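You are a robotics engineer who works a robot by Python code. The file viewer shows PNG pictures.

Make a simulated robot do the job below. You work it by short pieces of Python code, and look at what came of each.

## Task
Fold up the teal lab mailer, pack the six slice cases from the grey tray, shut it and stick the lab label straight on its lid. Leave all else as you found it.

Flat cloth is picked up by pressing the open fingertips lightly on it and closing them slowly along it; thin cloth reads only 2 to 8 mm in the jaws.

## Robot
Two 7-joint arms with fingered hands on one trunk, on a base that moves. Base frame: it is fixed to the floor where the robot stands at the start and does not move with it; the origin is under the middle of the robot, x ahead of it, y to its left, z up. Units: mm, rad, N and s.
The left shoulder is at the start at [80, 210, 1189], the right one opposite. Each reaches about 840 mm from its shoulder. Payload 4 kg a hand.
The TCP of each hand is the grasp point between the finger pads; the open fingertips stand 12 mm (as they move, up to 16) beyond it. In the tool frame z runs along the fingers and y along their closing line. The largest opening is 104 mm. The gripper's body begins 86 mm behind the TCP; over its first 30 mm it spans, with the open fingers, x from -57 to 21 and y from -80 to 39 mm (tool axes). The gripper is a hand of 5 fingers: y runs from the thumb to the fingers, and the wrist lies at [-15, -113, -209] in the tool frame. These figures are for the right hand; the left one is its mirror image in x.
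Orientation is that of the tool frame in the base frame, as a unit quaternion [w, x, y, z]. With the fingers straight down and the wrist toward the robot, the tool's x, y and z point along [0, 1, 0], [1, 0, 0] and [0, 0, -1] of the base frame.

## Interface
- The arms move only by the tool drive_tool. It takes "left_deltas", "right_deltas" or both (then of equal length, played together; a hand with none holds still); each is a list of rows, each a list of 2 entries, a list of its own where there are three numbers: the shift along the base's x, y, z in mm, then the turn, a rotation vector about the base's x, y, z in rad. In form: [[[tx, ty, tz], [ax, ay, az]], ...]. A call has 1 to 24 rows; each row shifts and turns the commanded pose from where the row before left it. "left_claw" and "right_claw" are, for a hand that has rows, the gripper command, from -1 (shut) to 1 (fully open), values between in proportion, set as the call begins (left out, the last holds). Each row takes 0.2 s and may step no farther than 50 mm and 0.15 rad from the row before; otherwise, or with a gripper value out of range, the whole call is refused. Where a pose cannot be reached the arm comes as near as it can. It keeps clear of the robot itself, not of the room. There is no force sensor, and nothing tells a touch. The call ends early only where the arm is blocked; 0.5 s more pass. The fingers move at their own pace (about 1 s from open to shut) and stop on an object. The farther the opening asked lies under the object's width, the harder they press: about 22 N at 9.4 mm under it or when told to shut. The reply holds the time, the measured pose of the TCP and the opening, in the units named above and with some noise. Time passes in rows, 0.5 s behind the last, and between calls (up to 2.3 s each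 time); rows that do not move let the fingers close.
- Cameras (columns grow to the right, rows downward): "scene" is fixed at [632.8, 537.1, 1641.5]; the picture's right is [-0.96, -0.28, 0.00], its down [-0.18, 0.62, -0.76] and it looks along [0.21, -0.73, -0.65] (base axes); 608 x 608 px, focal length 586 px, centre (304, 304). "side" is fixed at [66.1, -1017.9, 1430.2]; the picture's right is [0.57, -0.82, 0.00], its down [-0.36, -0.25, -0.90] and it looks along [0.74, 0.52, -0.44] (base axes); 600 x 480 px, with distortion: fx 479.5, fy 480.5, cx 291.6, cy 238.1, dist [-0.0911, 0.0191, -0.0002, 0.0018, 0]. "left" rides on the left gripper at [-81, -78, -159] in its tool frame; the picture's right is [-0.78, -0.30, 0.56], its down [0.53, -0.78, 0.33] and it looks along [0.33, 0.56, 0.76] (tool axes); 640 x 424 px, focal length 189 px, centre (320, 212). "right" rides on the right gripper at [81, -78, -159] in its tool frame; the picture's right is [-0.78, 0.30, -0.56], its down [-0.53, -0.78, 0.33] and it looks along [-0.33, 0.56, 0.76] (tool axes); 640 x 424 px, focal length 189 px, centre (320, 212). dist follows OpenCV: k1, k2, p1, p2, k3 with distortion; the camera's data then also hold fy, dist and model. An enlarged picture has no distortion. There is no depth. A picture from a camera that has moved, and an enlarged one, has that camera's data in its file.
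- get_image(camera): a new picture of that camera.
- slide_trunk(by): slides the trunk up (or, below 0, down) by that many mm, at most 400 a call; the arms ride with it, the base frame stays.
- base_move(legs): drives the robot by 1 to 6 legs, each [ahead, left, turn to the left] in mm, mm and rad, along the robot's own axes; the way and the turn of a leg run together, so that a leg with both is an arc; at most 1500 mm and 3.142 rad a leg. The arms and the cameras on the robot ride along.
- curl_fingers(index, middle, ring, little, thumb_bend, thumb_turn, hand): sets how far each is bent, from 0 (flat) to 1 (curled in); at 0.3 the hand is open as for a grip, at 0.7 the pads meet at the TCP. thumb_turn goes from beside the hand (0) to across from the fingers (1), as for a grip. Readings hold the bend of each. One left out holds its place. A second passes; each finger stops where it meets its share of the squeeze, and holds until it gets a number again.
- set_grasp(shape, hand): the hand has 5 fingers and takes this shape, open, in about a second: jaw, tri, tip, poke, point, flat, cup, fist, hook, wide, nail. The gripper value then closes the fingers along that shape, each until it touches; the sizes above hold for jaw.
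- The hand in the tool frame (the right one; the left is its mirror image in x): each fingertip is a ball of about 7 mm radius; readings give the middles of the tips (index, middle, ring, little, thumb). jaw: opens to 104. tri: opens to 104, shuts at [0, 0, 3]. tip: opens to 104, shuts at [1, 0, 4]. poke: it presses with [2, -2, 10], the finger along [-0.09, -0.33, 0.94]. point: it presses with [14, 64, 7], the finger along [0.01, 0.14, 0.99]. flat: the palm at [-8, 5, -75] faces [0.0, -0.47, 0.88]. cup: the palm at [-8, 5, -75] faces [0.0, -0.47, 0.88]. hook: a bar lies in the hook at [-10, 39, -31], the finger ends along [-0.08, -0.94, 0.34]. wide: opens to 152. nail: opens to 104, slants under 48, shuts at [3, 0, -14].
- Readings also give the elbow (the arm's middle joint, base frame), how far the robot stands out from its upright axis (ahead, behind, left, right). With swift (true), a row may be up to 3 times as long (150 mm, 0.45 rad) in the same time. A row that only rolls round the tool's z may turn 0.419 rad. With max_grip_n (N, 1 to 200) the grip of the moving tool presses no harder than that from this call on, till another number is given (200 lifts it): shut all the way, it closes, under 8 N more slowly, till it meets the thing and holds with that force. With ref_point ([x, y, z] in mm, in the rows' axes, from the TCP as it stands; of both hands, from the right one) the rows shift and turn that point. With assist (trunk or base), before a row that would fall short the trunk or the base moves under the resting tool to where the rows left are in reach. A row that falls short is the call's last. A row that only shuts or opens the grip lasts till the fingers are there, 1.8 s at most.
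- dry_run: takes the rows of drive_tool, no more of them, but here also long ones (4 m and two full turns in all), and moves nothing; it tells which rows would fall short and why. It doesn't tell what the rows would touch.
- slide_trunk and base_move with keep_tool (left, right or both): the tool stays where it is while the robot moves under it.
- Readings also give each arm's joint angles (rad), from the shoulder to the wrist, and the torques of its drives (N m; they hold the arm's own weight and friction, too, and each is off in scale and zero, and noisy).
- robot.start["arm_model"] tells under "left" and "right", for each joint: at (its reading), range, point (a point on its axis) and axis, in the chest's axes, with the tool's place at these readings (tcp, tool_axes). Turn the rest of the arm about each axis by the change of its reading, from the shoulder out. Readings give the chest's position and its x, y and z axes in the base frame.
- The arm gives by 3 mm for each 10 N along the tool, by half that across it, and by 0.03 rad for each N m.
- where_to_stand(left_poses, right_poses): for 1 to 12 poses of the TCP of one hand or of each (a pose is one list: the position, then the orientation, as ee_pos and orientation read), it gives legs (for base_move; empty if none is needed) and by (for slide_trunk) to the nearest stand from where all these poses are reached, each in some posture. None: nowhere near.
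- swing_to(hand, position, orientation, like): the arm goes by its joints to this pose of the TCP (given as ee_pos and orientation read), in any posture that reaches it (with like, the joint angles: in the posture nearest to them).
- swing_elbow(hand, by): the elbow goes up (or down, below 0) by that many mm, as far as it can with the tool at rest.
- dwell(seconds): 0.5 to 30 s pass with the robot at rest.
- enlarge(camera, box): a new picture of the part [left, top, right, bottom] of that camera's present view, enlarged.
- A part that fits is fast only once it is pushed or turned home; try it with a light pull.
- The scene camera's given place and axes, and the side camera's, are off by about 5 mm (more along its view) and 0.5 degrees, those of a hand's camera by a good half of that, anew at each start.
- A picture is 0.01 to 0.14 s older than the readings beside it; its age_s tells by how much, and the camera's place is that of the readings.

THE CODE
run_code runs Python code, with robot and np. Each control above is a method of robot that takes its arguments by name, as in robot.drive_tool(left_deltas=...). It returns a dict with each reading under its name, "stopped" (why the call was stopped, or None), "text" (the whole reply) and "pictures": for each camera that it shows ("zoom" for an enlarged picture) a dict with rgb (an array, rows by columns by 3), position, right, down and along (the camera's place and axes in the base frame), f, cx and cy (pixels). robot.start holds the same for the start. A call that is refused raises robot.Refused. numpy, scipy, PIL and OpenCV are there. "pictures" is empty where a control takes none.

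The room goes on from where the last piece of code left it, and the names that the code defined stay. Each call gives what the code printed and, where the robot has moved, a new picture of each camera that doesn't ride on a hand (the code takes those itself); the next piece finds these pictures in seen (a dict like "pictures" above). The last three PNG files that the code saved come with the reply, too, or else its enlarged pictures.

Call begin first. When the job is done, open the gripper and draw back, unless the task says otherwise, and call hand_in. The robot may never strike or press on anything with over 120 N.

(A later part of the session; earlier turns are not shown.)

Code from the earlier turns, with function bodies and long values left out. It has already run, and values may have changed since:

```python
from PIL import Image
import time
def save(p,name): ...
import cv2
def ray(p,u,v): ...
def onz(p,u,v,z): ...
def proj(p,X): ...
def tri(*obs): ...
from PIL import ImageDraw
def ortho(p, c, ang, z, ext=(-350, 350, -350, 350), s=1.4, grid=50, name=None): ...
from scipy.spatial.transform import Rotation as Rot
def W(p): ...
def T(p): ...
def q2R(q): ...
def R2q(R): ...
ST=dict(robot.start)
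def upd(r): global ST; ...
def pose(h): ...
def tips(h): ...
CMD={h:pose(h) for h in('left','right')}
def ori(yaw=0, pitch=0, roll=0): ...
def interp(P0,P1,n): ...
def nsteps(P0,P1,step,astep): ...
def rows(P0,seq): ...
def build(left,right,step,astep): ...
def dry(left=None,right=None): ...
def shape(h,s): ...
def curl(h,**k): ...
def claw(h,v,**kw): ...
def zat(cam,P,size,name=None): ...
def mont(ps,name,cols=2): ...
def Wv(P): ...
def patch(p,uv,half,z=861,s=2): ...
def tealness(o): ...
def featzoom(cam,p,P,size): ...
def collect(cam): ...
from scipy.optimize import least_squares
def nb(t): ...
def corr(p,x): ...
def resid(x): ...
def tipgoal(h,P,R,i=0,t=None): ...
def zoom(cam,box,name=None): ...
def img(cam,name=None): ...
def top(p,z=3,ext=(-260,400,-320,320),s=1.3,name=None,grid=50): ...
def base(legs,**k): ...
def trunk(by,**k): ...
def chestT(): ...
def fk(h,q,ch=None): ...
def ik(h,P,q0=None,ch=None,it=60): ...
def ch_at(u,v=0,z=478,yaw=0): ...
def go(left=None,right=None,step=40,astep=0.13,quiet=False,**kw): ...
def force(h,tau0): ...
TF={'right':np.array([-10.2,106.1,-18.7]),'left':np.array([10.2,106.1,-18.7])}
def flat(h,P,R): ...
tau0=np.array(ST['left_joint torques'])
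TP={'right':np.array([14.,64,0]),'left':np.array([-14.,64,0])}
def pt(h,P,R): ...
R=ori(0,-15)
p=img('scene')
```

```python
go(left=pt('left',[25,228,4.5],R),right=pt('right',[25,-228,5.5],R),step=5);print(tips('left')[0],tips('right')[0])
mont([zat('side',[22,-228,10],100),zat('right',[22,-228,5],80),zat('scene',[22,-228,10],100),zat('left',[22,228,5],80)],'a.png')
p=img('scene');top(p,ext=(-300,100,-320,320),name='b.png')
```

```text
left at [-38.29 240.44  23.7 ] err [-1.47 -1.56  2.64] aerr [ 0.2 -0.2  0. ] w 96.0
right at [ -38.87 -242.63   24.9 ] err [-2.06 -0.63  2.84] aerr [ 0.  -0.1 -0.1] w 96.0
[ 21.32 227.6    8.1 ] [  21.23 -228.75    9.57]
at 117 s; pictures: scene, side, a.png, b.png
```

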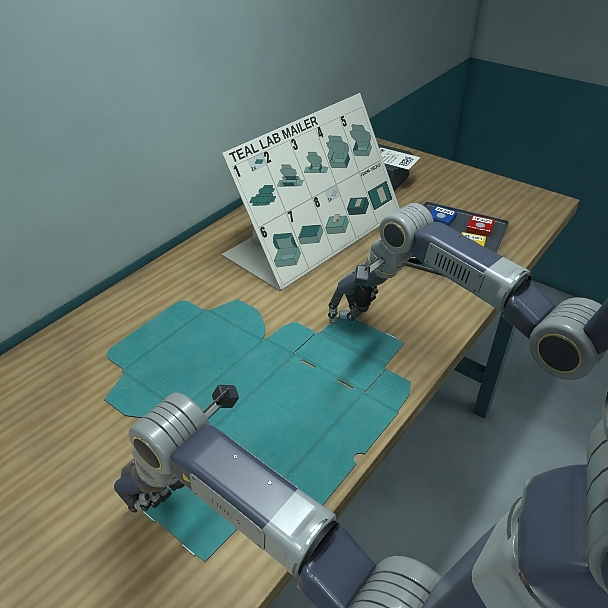

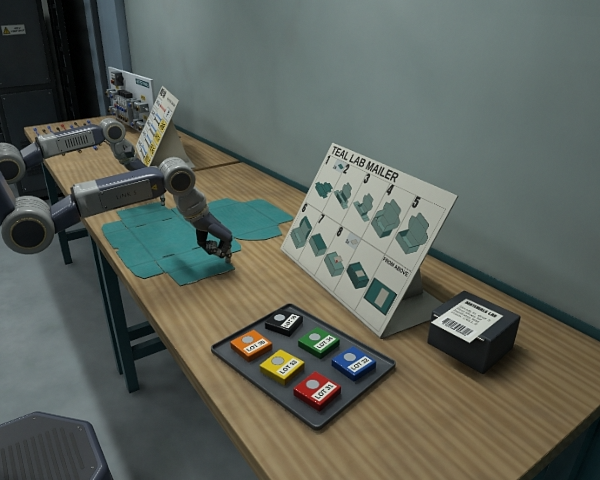

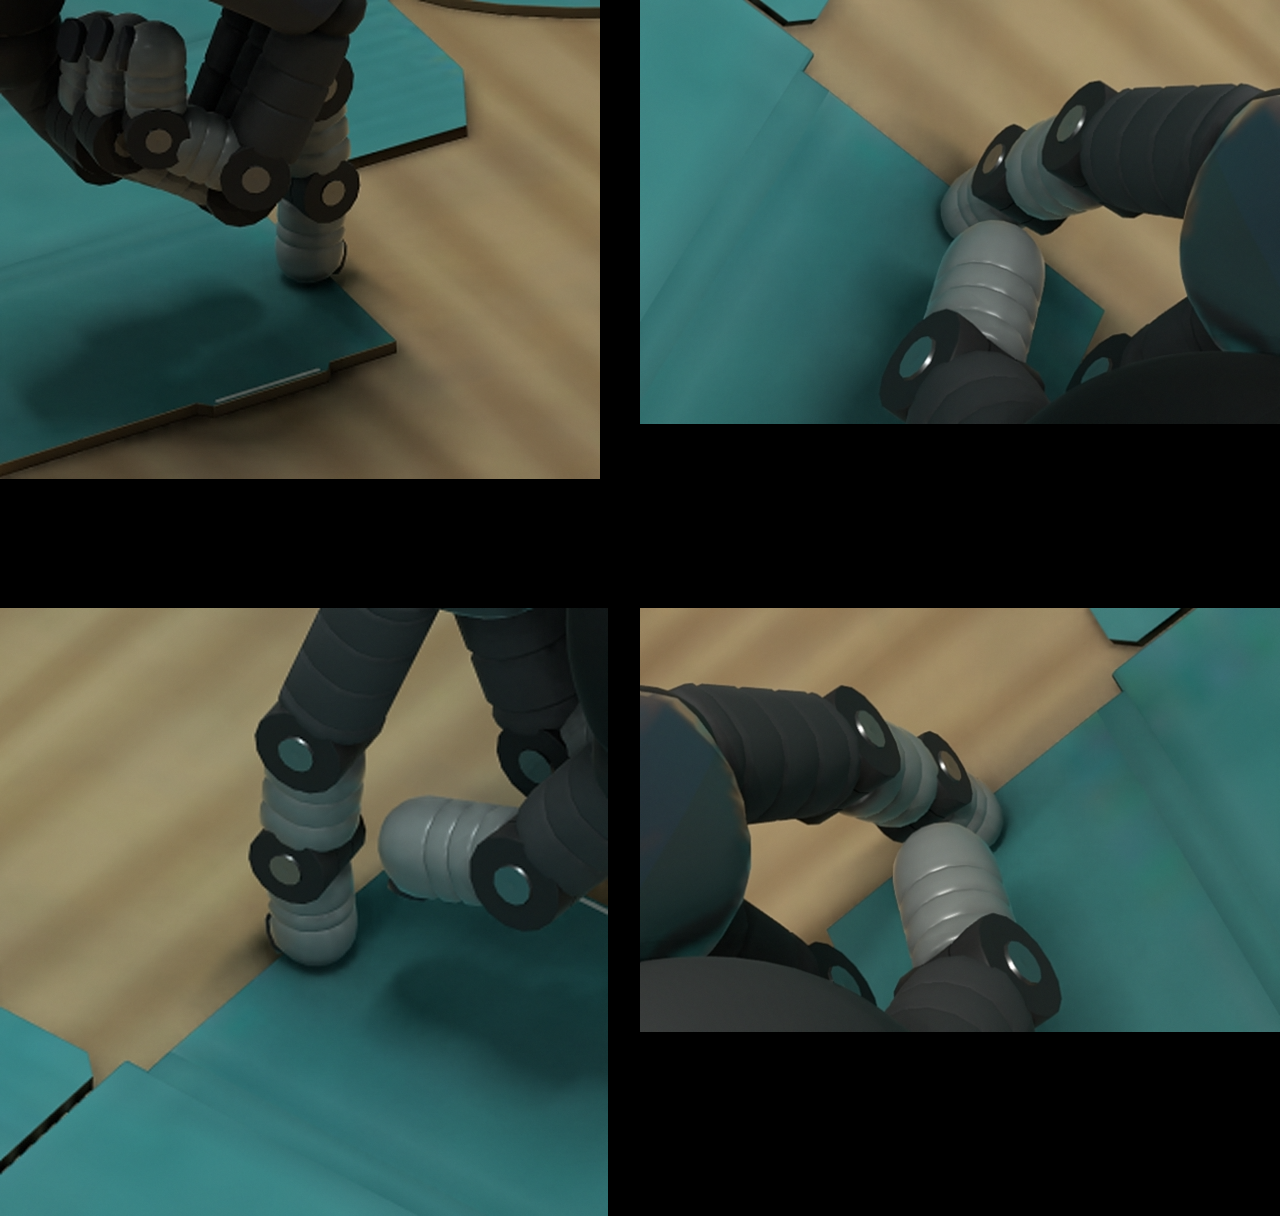

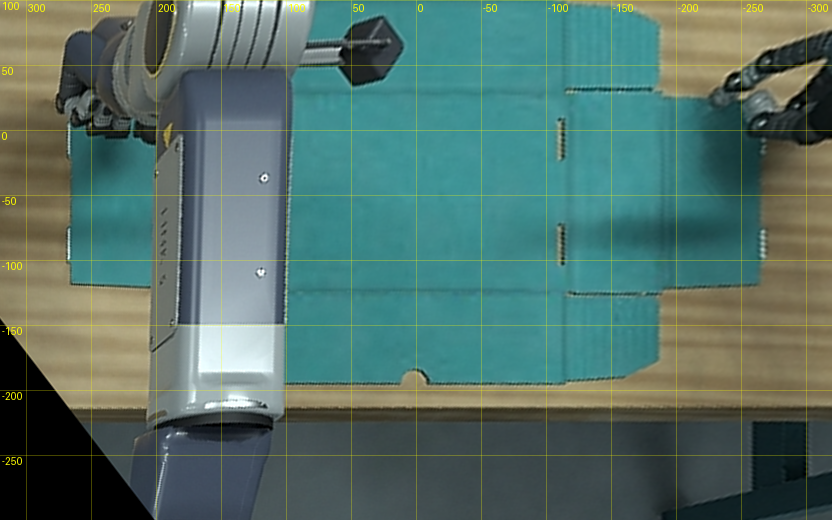

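```python
go(left=pt('left',[-60,228,4.5],R),right=pt('right',[-60,-228,5.5],R),step=10);print(tips('left')[0],tips('right')[0])
p=img('scene');top(p,ext=(-400,100,-320,320),name='b.png')
```

```text
left at [-124.7   239.53   23.6 ] err [-2.88 -2.47  2.54] aerr [ 0.1 -0.   0. ] w 96.0
right at [-124.08 -241.37   24.2 ] err [-2.26  0.63  2.14] aerr [ 0.  -0.1 -0.1] w 0.1
[-64.72 225.98   7.84] [ -63.77 -227.49    8.09]
at 120 s; pictures: scene, side, b.png
```

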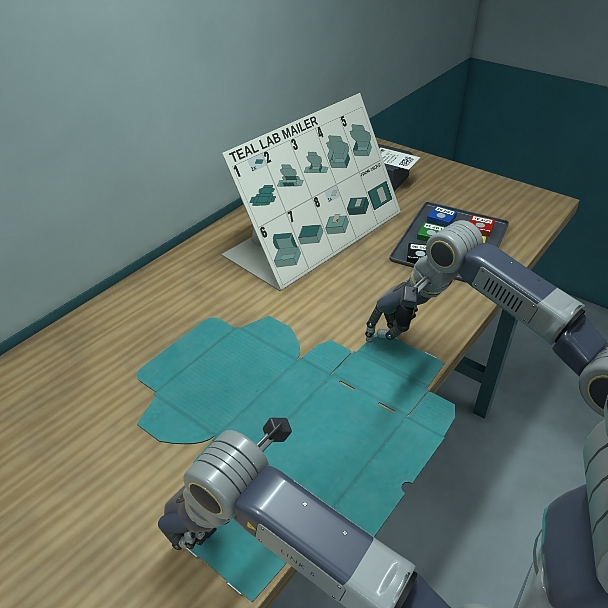

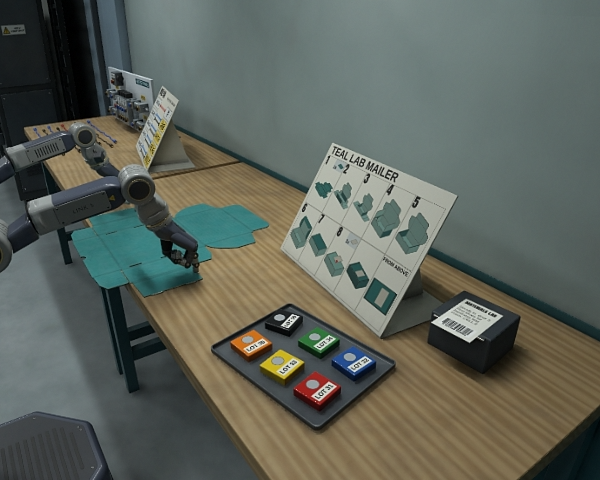

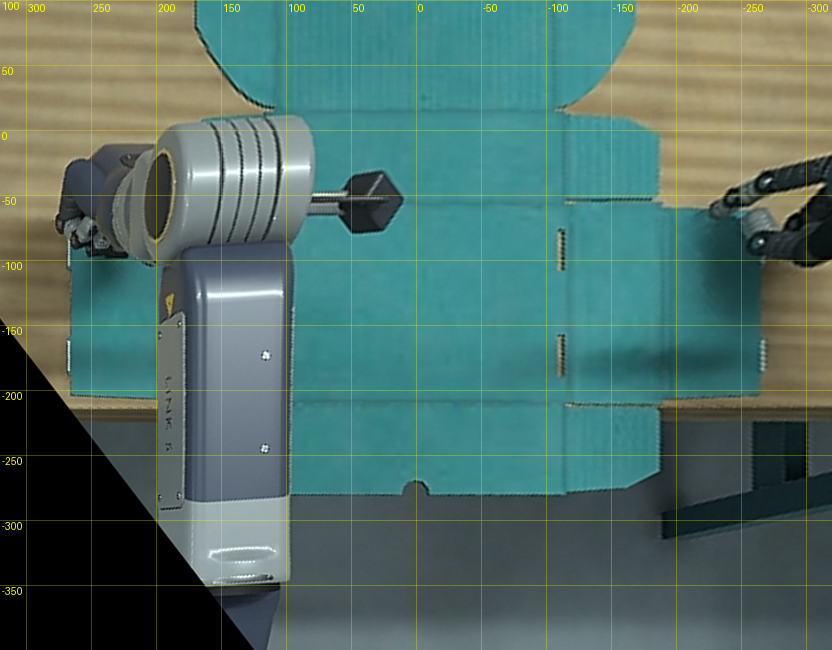

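```python
go(left=pt('left',[-100,228,4.5],R),right=pt('right',[-100,-228,5.5],R),step=10)
go(left=[pt('left',[-100,228,30],R),pt('left',[-100,330,130],R)],right=[pt('right',[-100,-228,30],R),pt('right',[-100,-330,130],R)],step=25)
base([[-80,0,0]])
p=img('scene');top(p,ext=(-400,250,-320,320),name='b.png',s=1.5)
```

```text
left at [-163.88  239.49   24.3 ] err [-2.06 -2.51  3.24] aerr [ 0.1 -0.   0. ] w 0.1
right at [-162.75 -240.25   23.2 ] err [-0.93  1.75  1.14] aerr [ 0.  -0.4 -0.1] w 96.1
left at [-162.06  341.08  148.3 ] err [-0.24 -2.92  1.74] aerr [ 0.1  0.1 -0.1] w 0.1
right at [-163.47 -342.49  148.2 ] err [-1.65  1.51  1.64] aerr [ 0.1 -0.  -0.1] w 96.1
robot [-684.03   -4.97] 0.19343103293703118
at 126 s; pictures: scene, side, b.png
```

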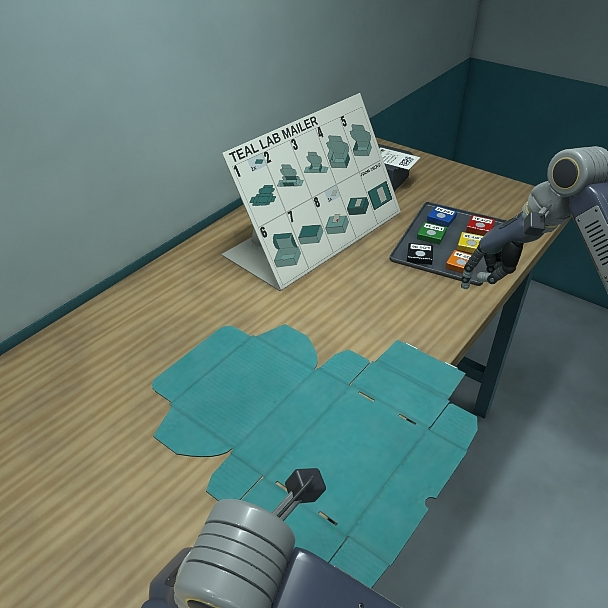

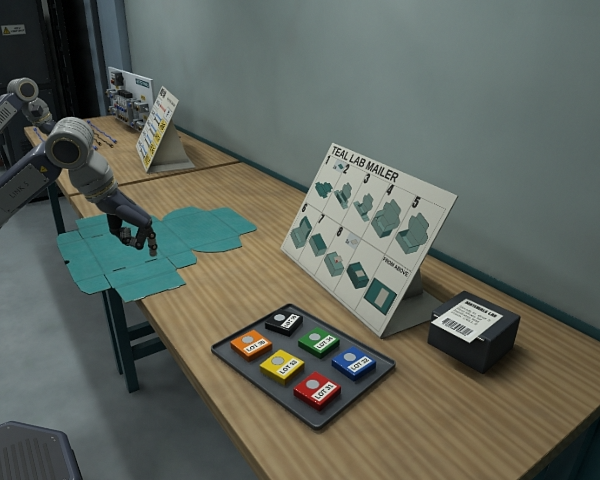

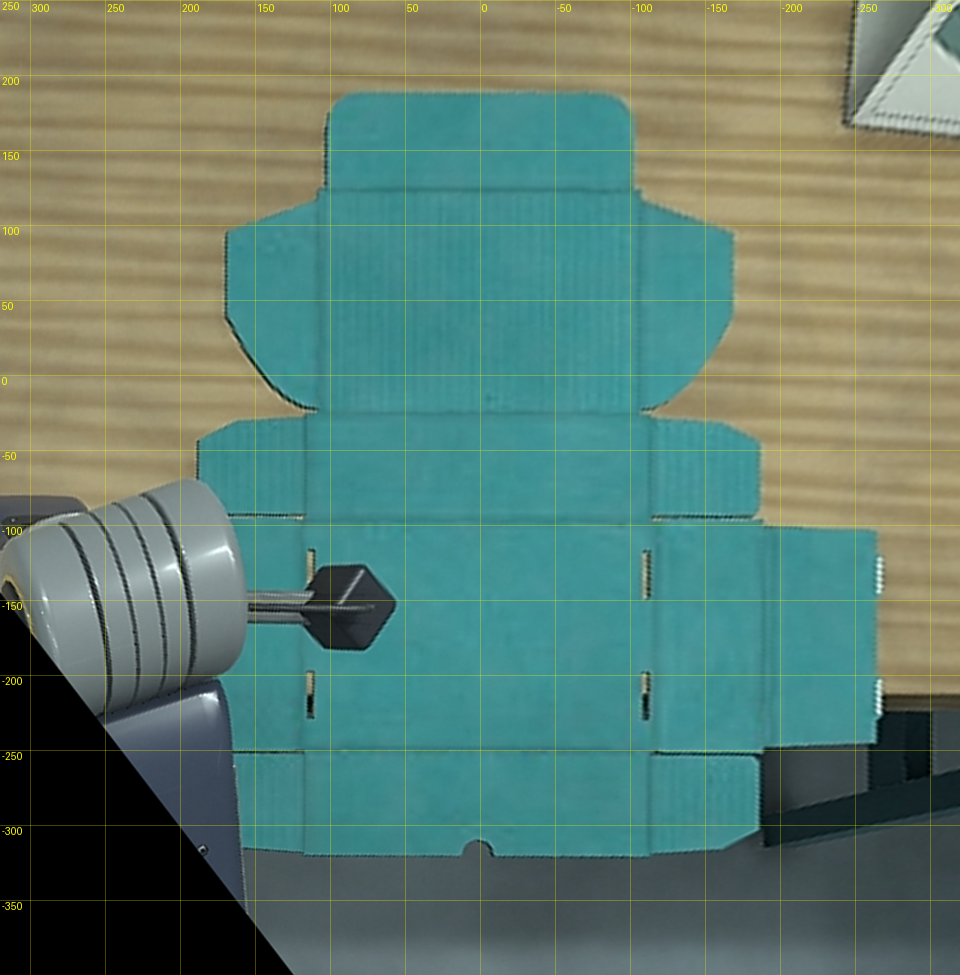

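```python
B=dict(u=-172.5,v=1.0,yaw=-0.2,z=0,pitch=0,roll=0)
A={k:0. for k in['F','K','eFL','eFR','eKL','eKR','sL','sR','r1L','r1R','r2L','r2R','lid','dL','dR','tuck']}
def mir(P,sa,sb): return [(a*sa,b*sb) for a,b in P]
EAR=[(79,114.5),(79,188),(130,188),(142,163),(145,114.5)]
PAN={'base':(None,None,None,[(-76,-118),(76,-118),(76,118),(-76,118)]),
'F':('base',(-76,0),(-1,0),[(-76,-114.5),(-148,-114.5),(-148,114.5),(-76,114.5)]),
'K':('base',(76,0),(1,0),[(76,-114.5),(148,-114.5),(148,114.5),(76,114.5)]),
'lid':('K',(148,0),(1,0),[(148,-107),(296,-107),(296,107),(148,107)]),
'tuck':('lid',(296,0),(1,0),[(296,-102.5),(342,-102.5),(355,-96),(361,-83),(361,83),(355,96),(342,102.5),(296,102.5)])}
for n,s in(('L',1),('R',-1)):
    PAN['eF'+n]=('F',(0,114.5*s),(0,s),mir(EAR,-1,s));PAN['eK'+n]=('K',(0,114.5*s),(0,s),mir(EAR,1,s))
    PAN['s'+n]=('base',(0,118*s),(0,s),mir([(-78,118),(78,118),(78,189.5),(-78,189.5)],1,s))
    PAN['r1'+n]=('s'+n,(0,189.5*s),(0,s),mir([(-74,189.5),(74,189.5),(74,196),(-74,196)],1,s))
    PAN['r2'+n]=('r1'+n,(0,196*s),(0,s),mir([(-74,196),(74,196),(71,265),(54,265),(52,269),(28,269),(26,265),(-26,265),(-28,269),(-52,269),(-54,265),(-71,265)],1,s))
    PAN['d'+n]=('lid',(0,107*s),(0,s),mir([(150,107),(152,120),(165,140),(185,157),(212,169),(268,169),(289,107)],1,s))
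def BR(B_=None):
    B_=B_ or B; return Rot.from_euler('ZYX',[B_['yaw'],B_['pitch'],B_['roll']],degrees=True)
def BP(p,B_=None):
    B_=B_ or B; return np.array([B_['u'],B_['v'],B_['z']])+BR(B_).apply(np.array(p,float))
def PP(name,p,A_=None,B_=None):
    # p: flat coords (a,b,h), h above the mid plane
    A_={**A,**(A_ or {})};p=np.array(p,float)+[0,0,1.5]
    while PAN[name][0]:
        par,o,d,_=PAN[name];o=np.array([*o,1.5]);ax=np.cross([*d,0],[0,0,1.])
        p=o+Rot.from_rotvec(ax*np.radians(A_[name])).apply(p-o);name=par
    return BP(p,B_)
def over(p,A_=None,B_=None,names=None,col=(255,0,0),k=1,im=None):
    if im is None:
        im=Image.fromarray(p['rgb'])
        if k!=1: im=im.resize((int(im.width*k),int(im.height*k)),Image.LANCZOS)
    d=ImageDraw.Draw(im)
    for n in names or PAN:
        X=Wv(PP(n,[(a,b,0) for a,b in PAN[n][3]],A_,B_))
        for i in range(len(X)):
            seg=np.linspace(X[i],X[(i+1)%len(X)],6);seg=seg[(seg-p['position'])@p['along']>15]
            if len(seg)>1: d.line([tuple(q) for q in proj(p,seg)*k],fill=col)
    return im
def chk(h,Ps):
    q=None;out=[]
    for P in Ps:
        q,e,a=ik(h,P,q);out.append((round(e),round(a)))
    print(h,out,q)
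def fw(th,r=55,b=-55):
    return flat('right',PP('F',[-76-r,b,-8.5],{'F':th}),ori(40,28-max(0,th-30)*0.45))
chk('right',[fw(t) for t in range(-10,150,20)])
RH=ori(-70,-15)
shape('right','flat')
go(left=[pt('left',BP([35,30,110]),RH),pt('left',BP([35,30,20]),RH)]);tau0=np.array(ST['left_joint torques'])
go(left=pt('left',BP([35,30,2]),RH),step=6);print(force('left',tau0))
P=fw(-12)
go(right=[(np.array([-400,-330,100.]),ori(30,10)),(P[0]+[-60,-60,0],P[1])]);print(tips('right'))
mont([over(zat('scene',BP([0,0,0]),600)),over(zat('side',BP([0,0,0]),450)),over(img('left')),over(img('right'))],'a.png')
```

```text
right [(0, 0), (0, 0), (0, 0), (0, 0), (0, 0), (0, 0), (0, 0), (0, 0)] [-0.12  0.06 -0.08  1.84  0.17 -1.59 -0.47]
left at [-144.8    92.89   37.1 ] err [ 0.58 -0.86  0.54] aerr [-0.  -0.1  0.2] w 0.1
left at [-143.98   92.99   24.9 ] err [ 1.4  -0.76  6.34] aerr [-0.8 -0.5  0. ] w 0.1
[-3.85  0.87 13.14]
right at [-431.45 -160.51  -83.1 ] err [ 0.87 -0.2   1.47] aerr [-0.1  0.1 -0.2] w 96.1
[[-382.62 -104.8   -16.11]
 [-358.75 -114.07  -16.91]
 [-352.37 -137.65  -15.86]
 [-359.04 -170.14  -14.99]
 [-435.78 -112.51  -15.31]]
at 135 s; pictures: scene, side, a.png
```

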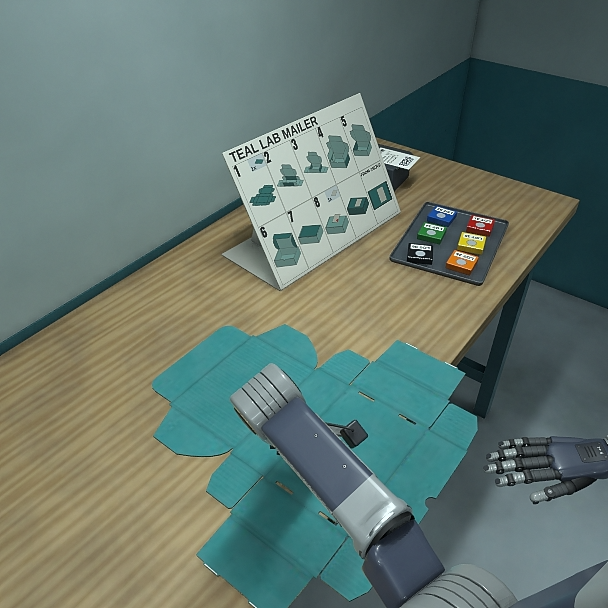

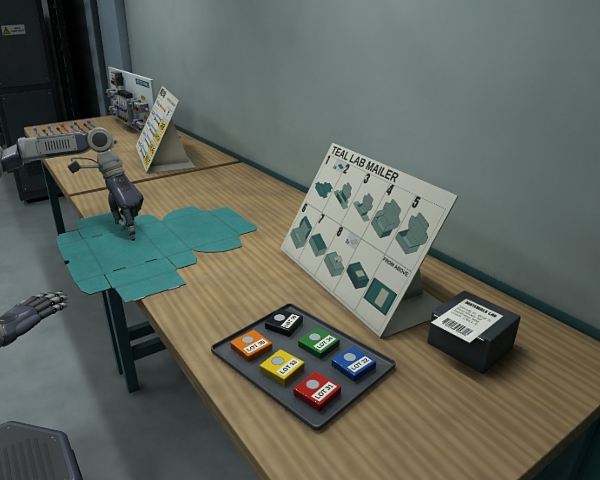

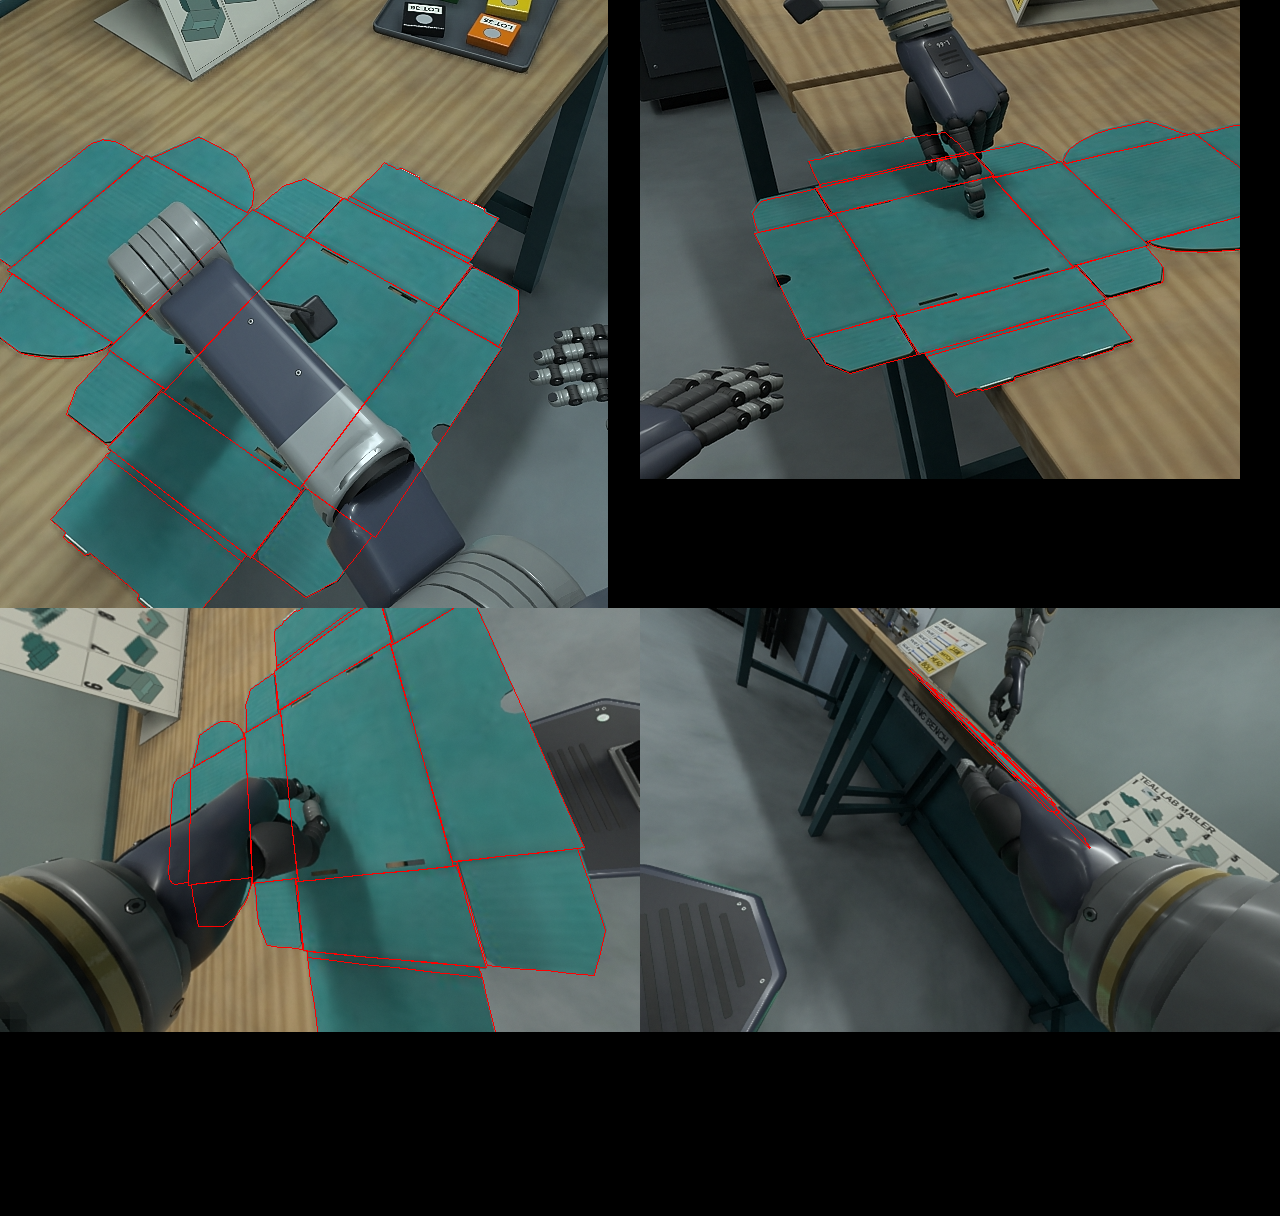

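```python
def look(P=None,size=420,name='a.png',ov=True,A_=None,names=None):
    P=BP([0,0,30]) if P is None else P
    ps=[zat('scene',P,size*1.2),zat('side',P,size*.85),img('left'),img('right')]
    mont([over(p,A_,names=names) if ov else p for p in ps],name);return ps
go(right=[fw(-12)],step=20)
go(right=[fw(t) for t in range(-5,46,10)],step=12)
look(A_={'F':45},name='a.png')
go(right=[fw(t) for t in range(50,91,10)],step=12)
look(A_={'F':90},name='b.png')
go(right=[fw(t) for t in range(80,19,-10)],step=12)
ps=look(A_={'F':45},name='c.png')
```

```text
right at [-372.28 -101.18  -84.3 ] err [ 0.04 -0.86  0.27] aerr [-0.   0.3 -0.1] w 96.1
right at [-372.36 -104.31  -22.7 ] err [-1.65  0.66 -1.2 ] aerr [-0.1 -0.1 -0.2] w 96.1
right at [-346.59 -114.24   34.  ] err [-1.83 -0.37 -1.95] aerr [ 0.   0.6 -0. ] w 96.1
right at [-374.73 -101.48  -52.9 ] err [ 0.15 -1.17  1.1 ] aerr [-0.1  0.   0.2] w 96.1
at 144 s; pictures: scene, side, a.png, b.png, c.png
```

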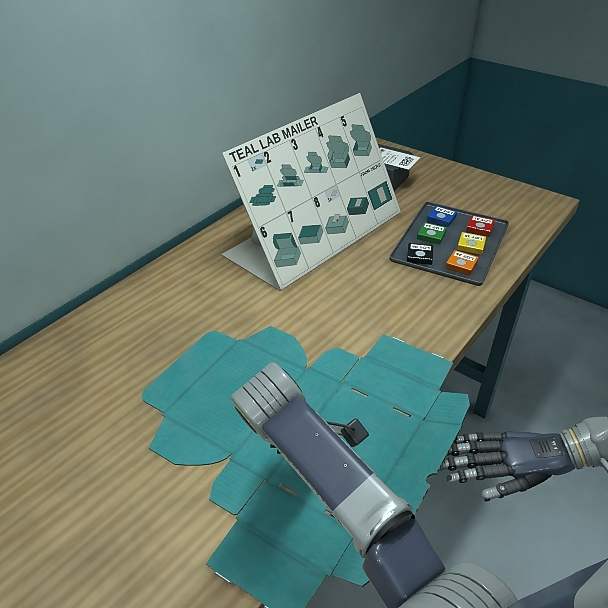

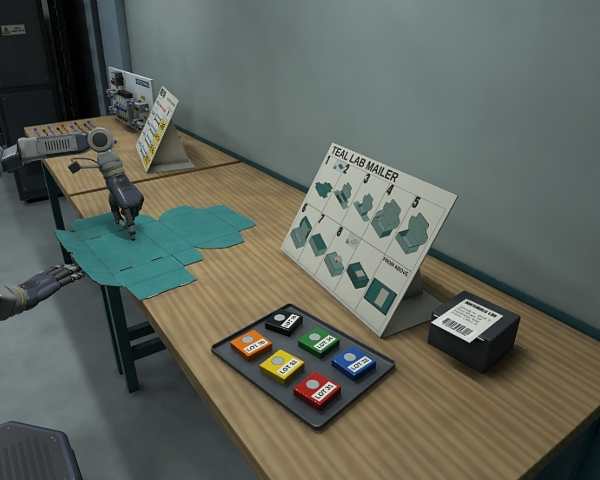

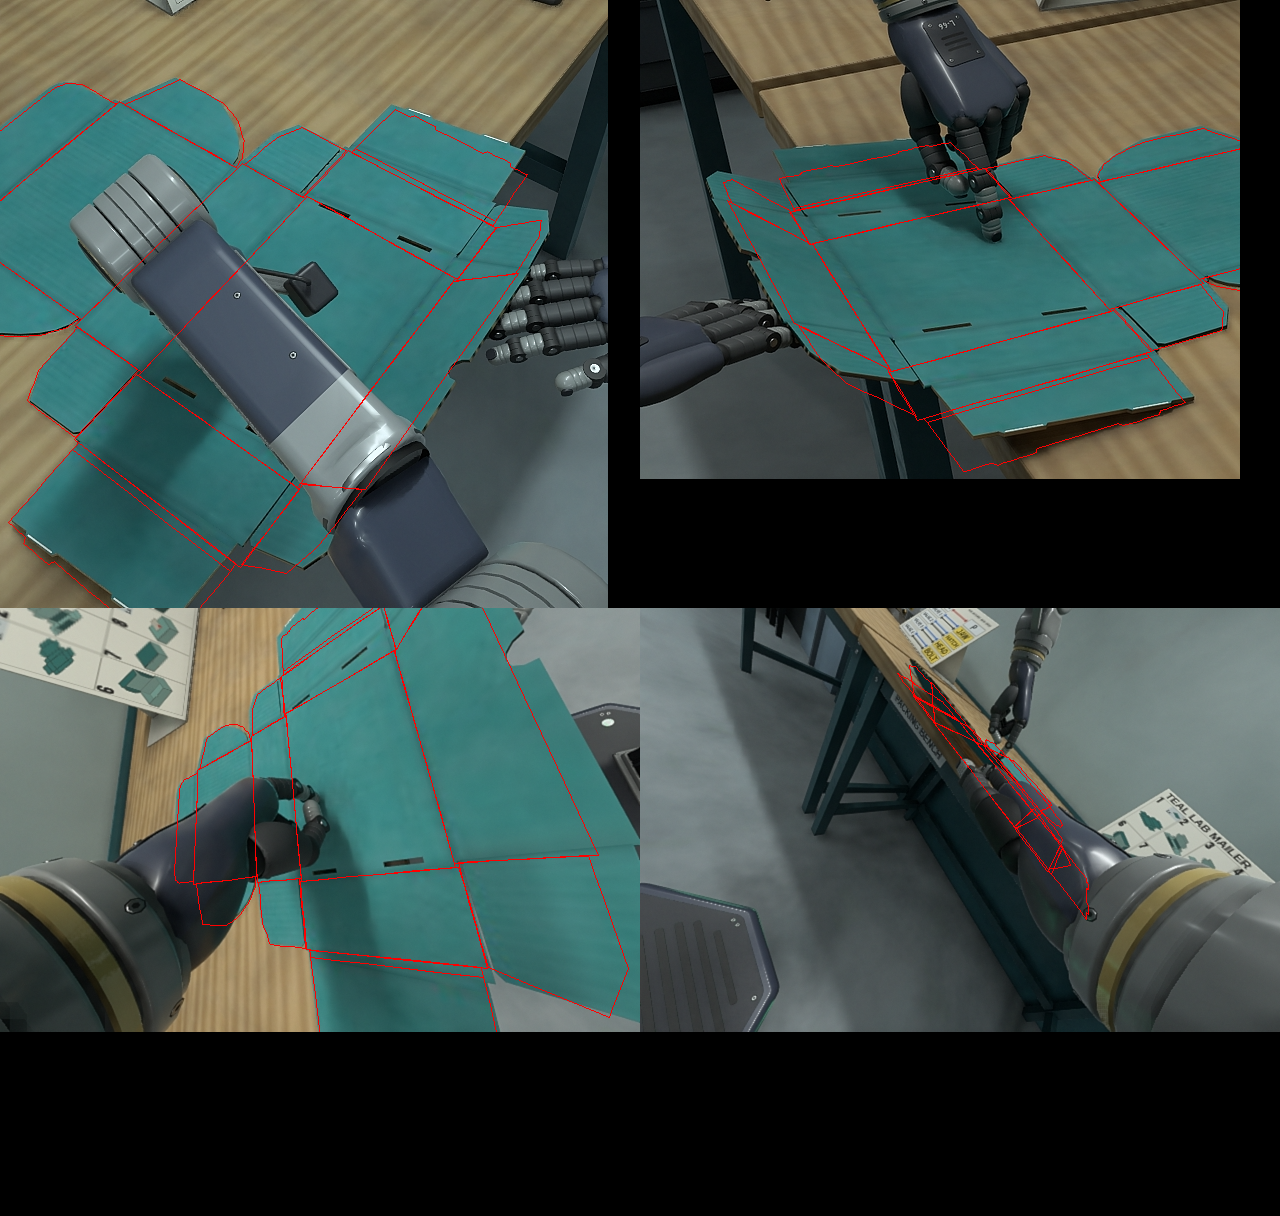

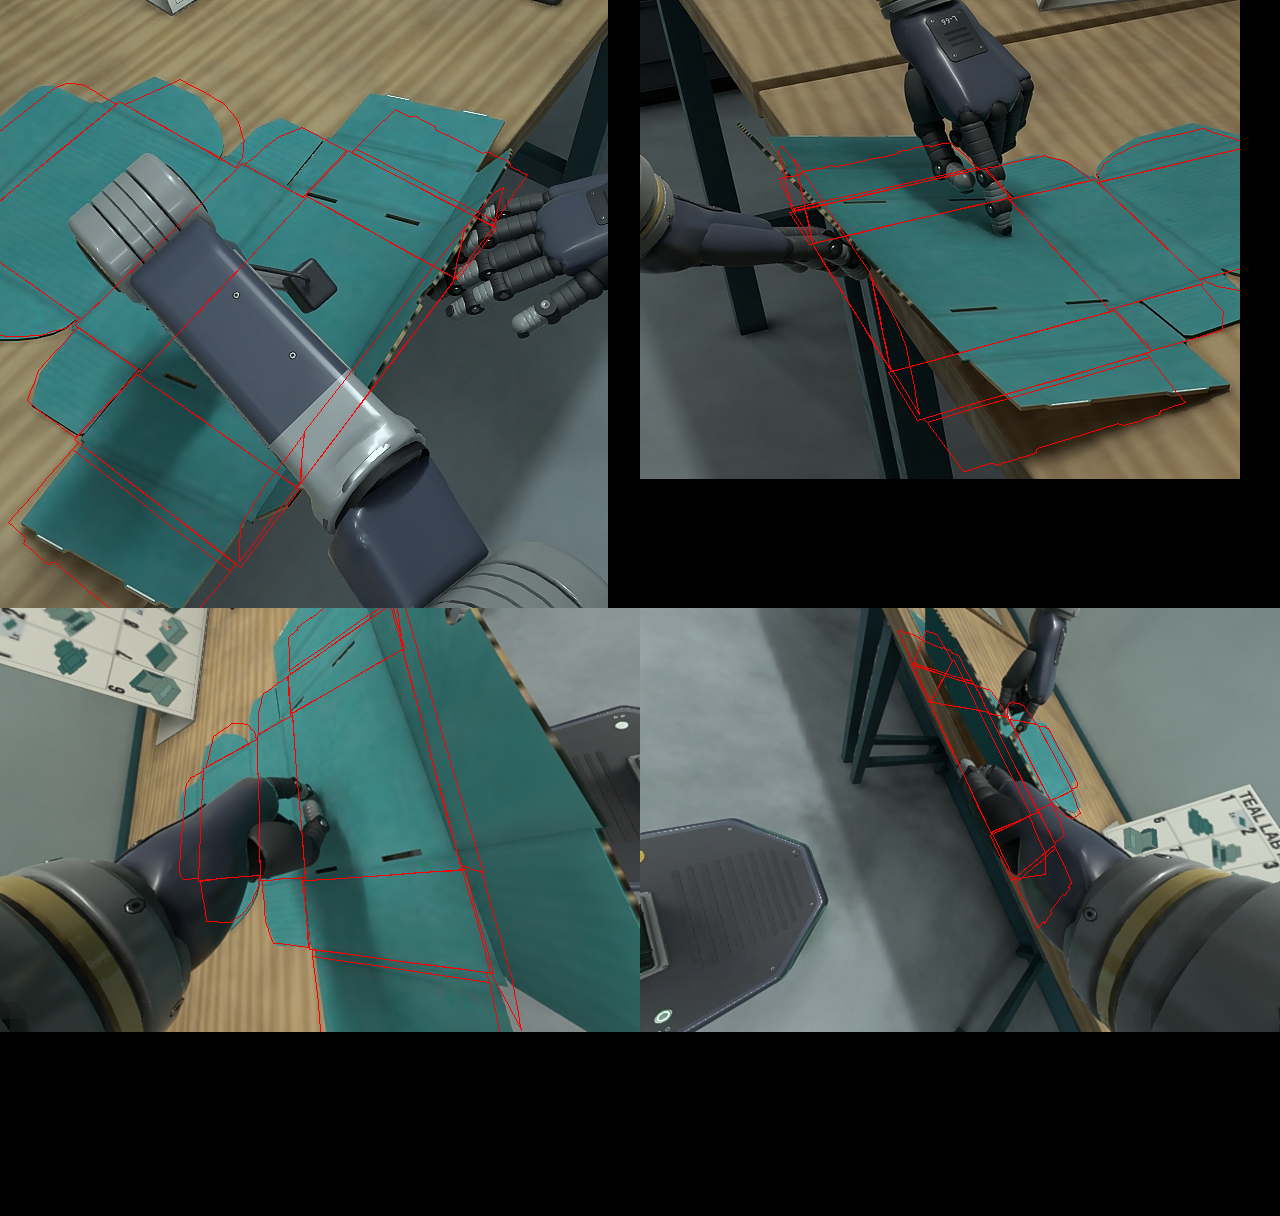

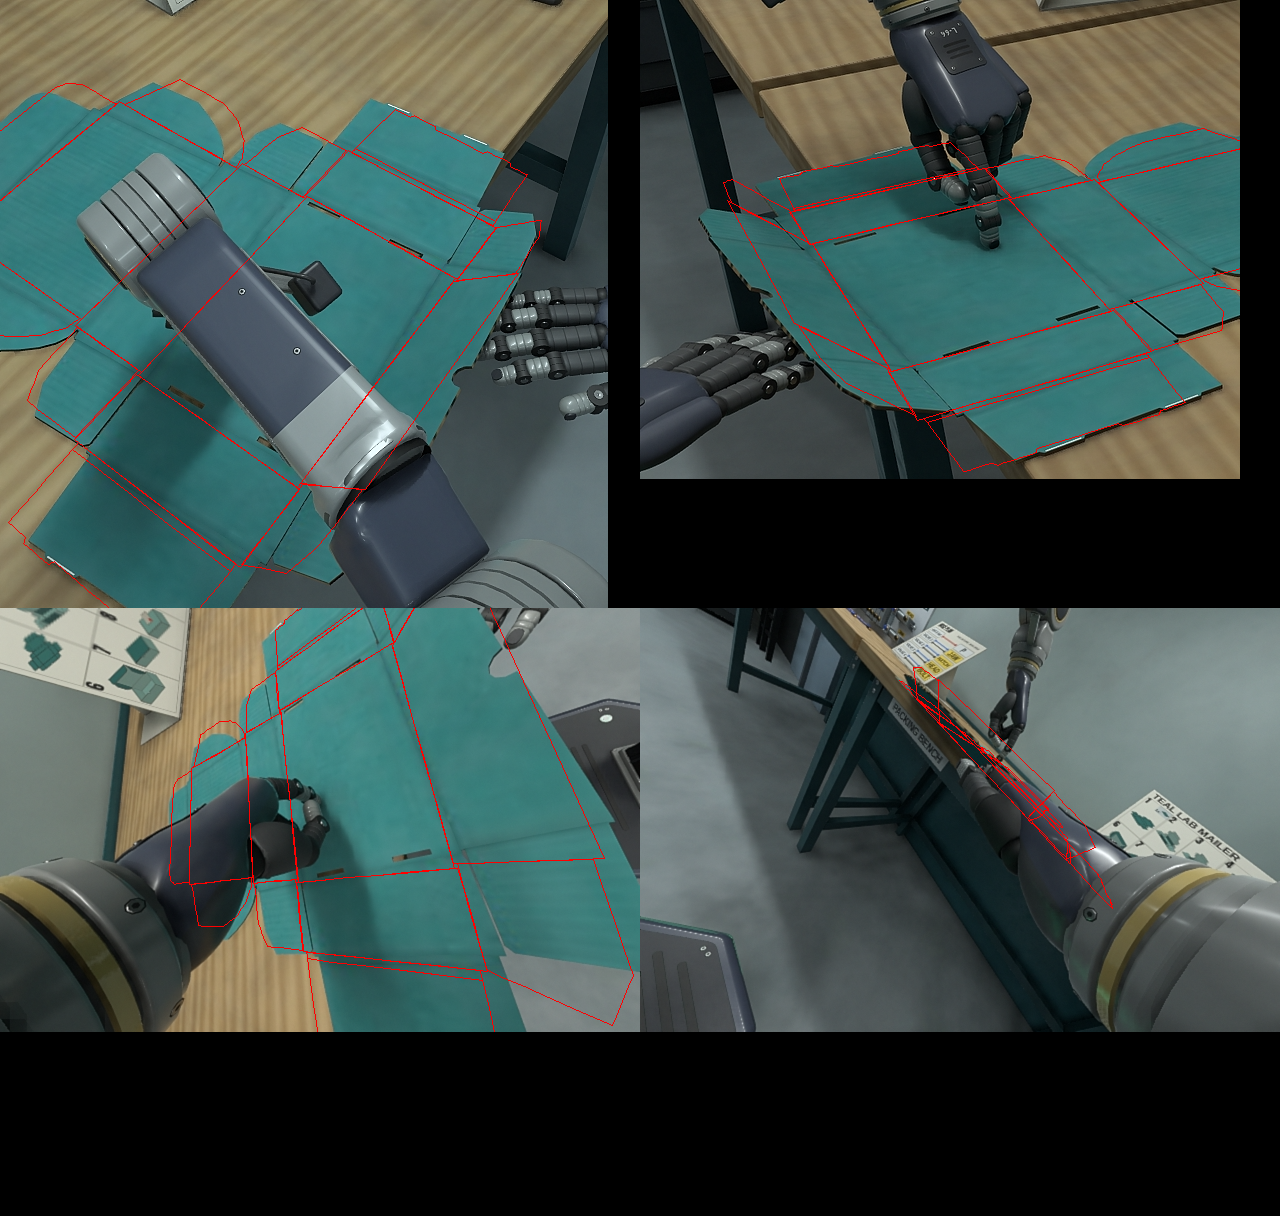

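```python
def tealmask(p):
    o=p['rgb'].astype(np.float32);r,g,b=o[...,0],o[...,1],o[...,2]
    hsv=cv2.cvtColor(p['rgb'],cv2.COLOR_RGB2HSV)
    teal=(hsv[...,0]>78)&(hsv[...,0]<97)&(hsv[...,1]>95)&(hsv[...,2]>45)
    wood=(hsv[...,0]>10)&(hsv[...,0]<30)&(hsv[...,1]>60)&(hsv[...,2]>45)
    return teal,wood
def sil(p,A_,B_,ss=1):
    Hh,Ww=p['rgb'].shape[:2];m=np.zeros((Hh,Ww),np.uint8)
    for n in PAN:
        X=Wv(PP(n,[(a,b,0) for a,b in PAN[n][3]],A_,B_));d=(X-p['position'])@p['along']-20
        if (d<0).any():
            Y=[]
            for i in range(len(X)):
                j=(i+1)%len(X)
                if d[i]>=0: Y.append(X[i])
                if d[i]*d[j]<0: Y.append(X[i]+(X[j]-X[i])*d[i]/(d[i]-d[j]))
            if len(Y)<3: continue
            X=np.array(Y)
        cv2.fillPoly(m,[np.round((proj(p,X)-.5)*16).astype(np.int32)],255,cv2.LINE_AA,4)
    return m.astype(np.float32)/255
def autofit(ps,free,steps=(8,4,2,1,.5),apply=True):
    ms=[tealmask(p) for p in ps];A_=dict(A);B_=dict(B)
    def cost():
        return sum(float(((1-s)*t).sum()+(s*w).sum()) for p,(t,w) in zip(ps,ms) for s in[sil(p,A_,B_)])
    best=cost()
    for st in steps:
        for it in range(12):
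            imp=False
            for k in free:
                D=B_ if k in B_ else A_;d=st*(.25 if k in('yaw','pitch','roll') else 1)
                for sg in(1,-1):
                    ok=False
                    while True:
                        D[k]+=sg*d;c_=cost()
                        if c_<best-1: best=c_;imp=ok=True
                        else: D[k]-=sg*d;break
                    if ok: break
            if not imp: break
    print({k:round((B_ if k in B_ else A_)[k],1) for k in free},round(best))
    if apply: A.update(A_);B.update(B_)
def fit(obs,free,apply=True):
    def mk(x):
        A_=dict(A);B_=dict(B)
        for k,v in zip(free,x): (B_ if k in B_ else A_)[k]=float(v)
        return A_,B_
    def f(x):
        A_,B_=mk(x);return np.concatenate([proj(p,W(PP(n,[*ab,0],A_,B_)))-uv for p,n,ab,uv in obs])
    s=least_squares(f,[(B if k in B else A)[k] for k in free],diff_step=None);print(dict(zip(free,s.x.round(1))),s.fun.round(0))
    if apply: A_,B_=mk(s.x);A.update(A_);B.update(B_)
go(right=[(CMD['right'][0]+[-50,-50,0],None),([-400,-330,60],ori(40,0))])
A['F']=30;B['yaw']=5
ps=look(size=520,ov=False);t0=time.time();autofit(ps,['u','v','yaw','F']);print(time.time()-t0)
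mont([over(p) for p in ps],'a.png')
```

```text
right at [-398.51 -330.38   61.4 ] err [ 1.49 -0.38  1.4 ] aerr [-0.  -0.1 -0.3] w 96.1
{'u': -168.5, 'v': -3.0, 'yaw': 5.1, 'F': 26.0} 8909
2.1455609798431396
at 147 s; pictures: scene, side, a.png
```

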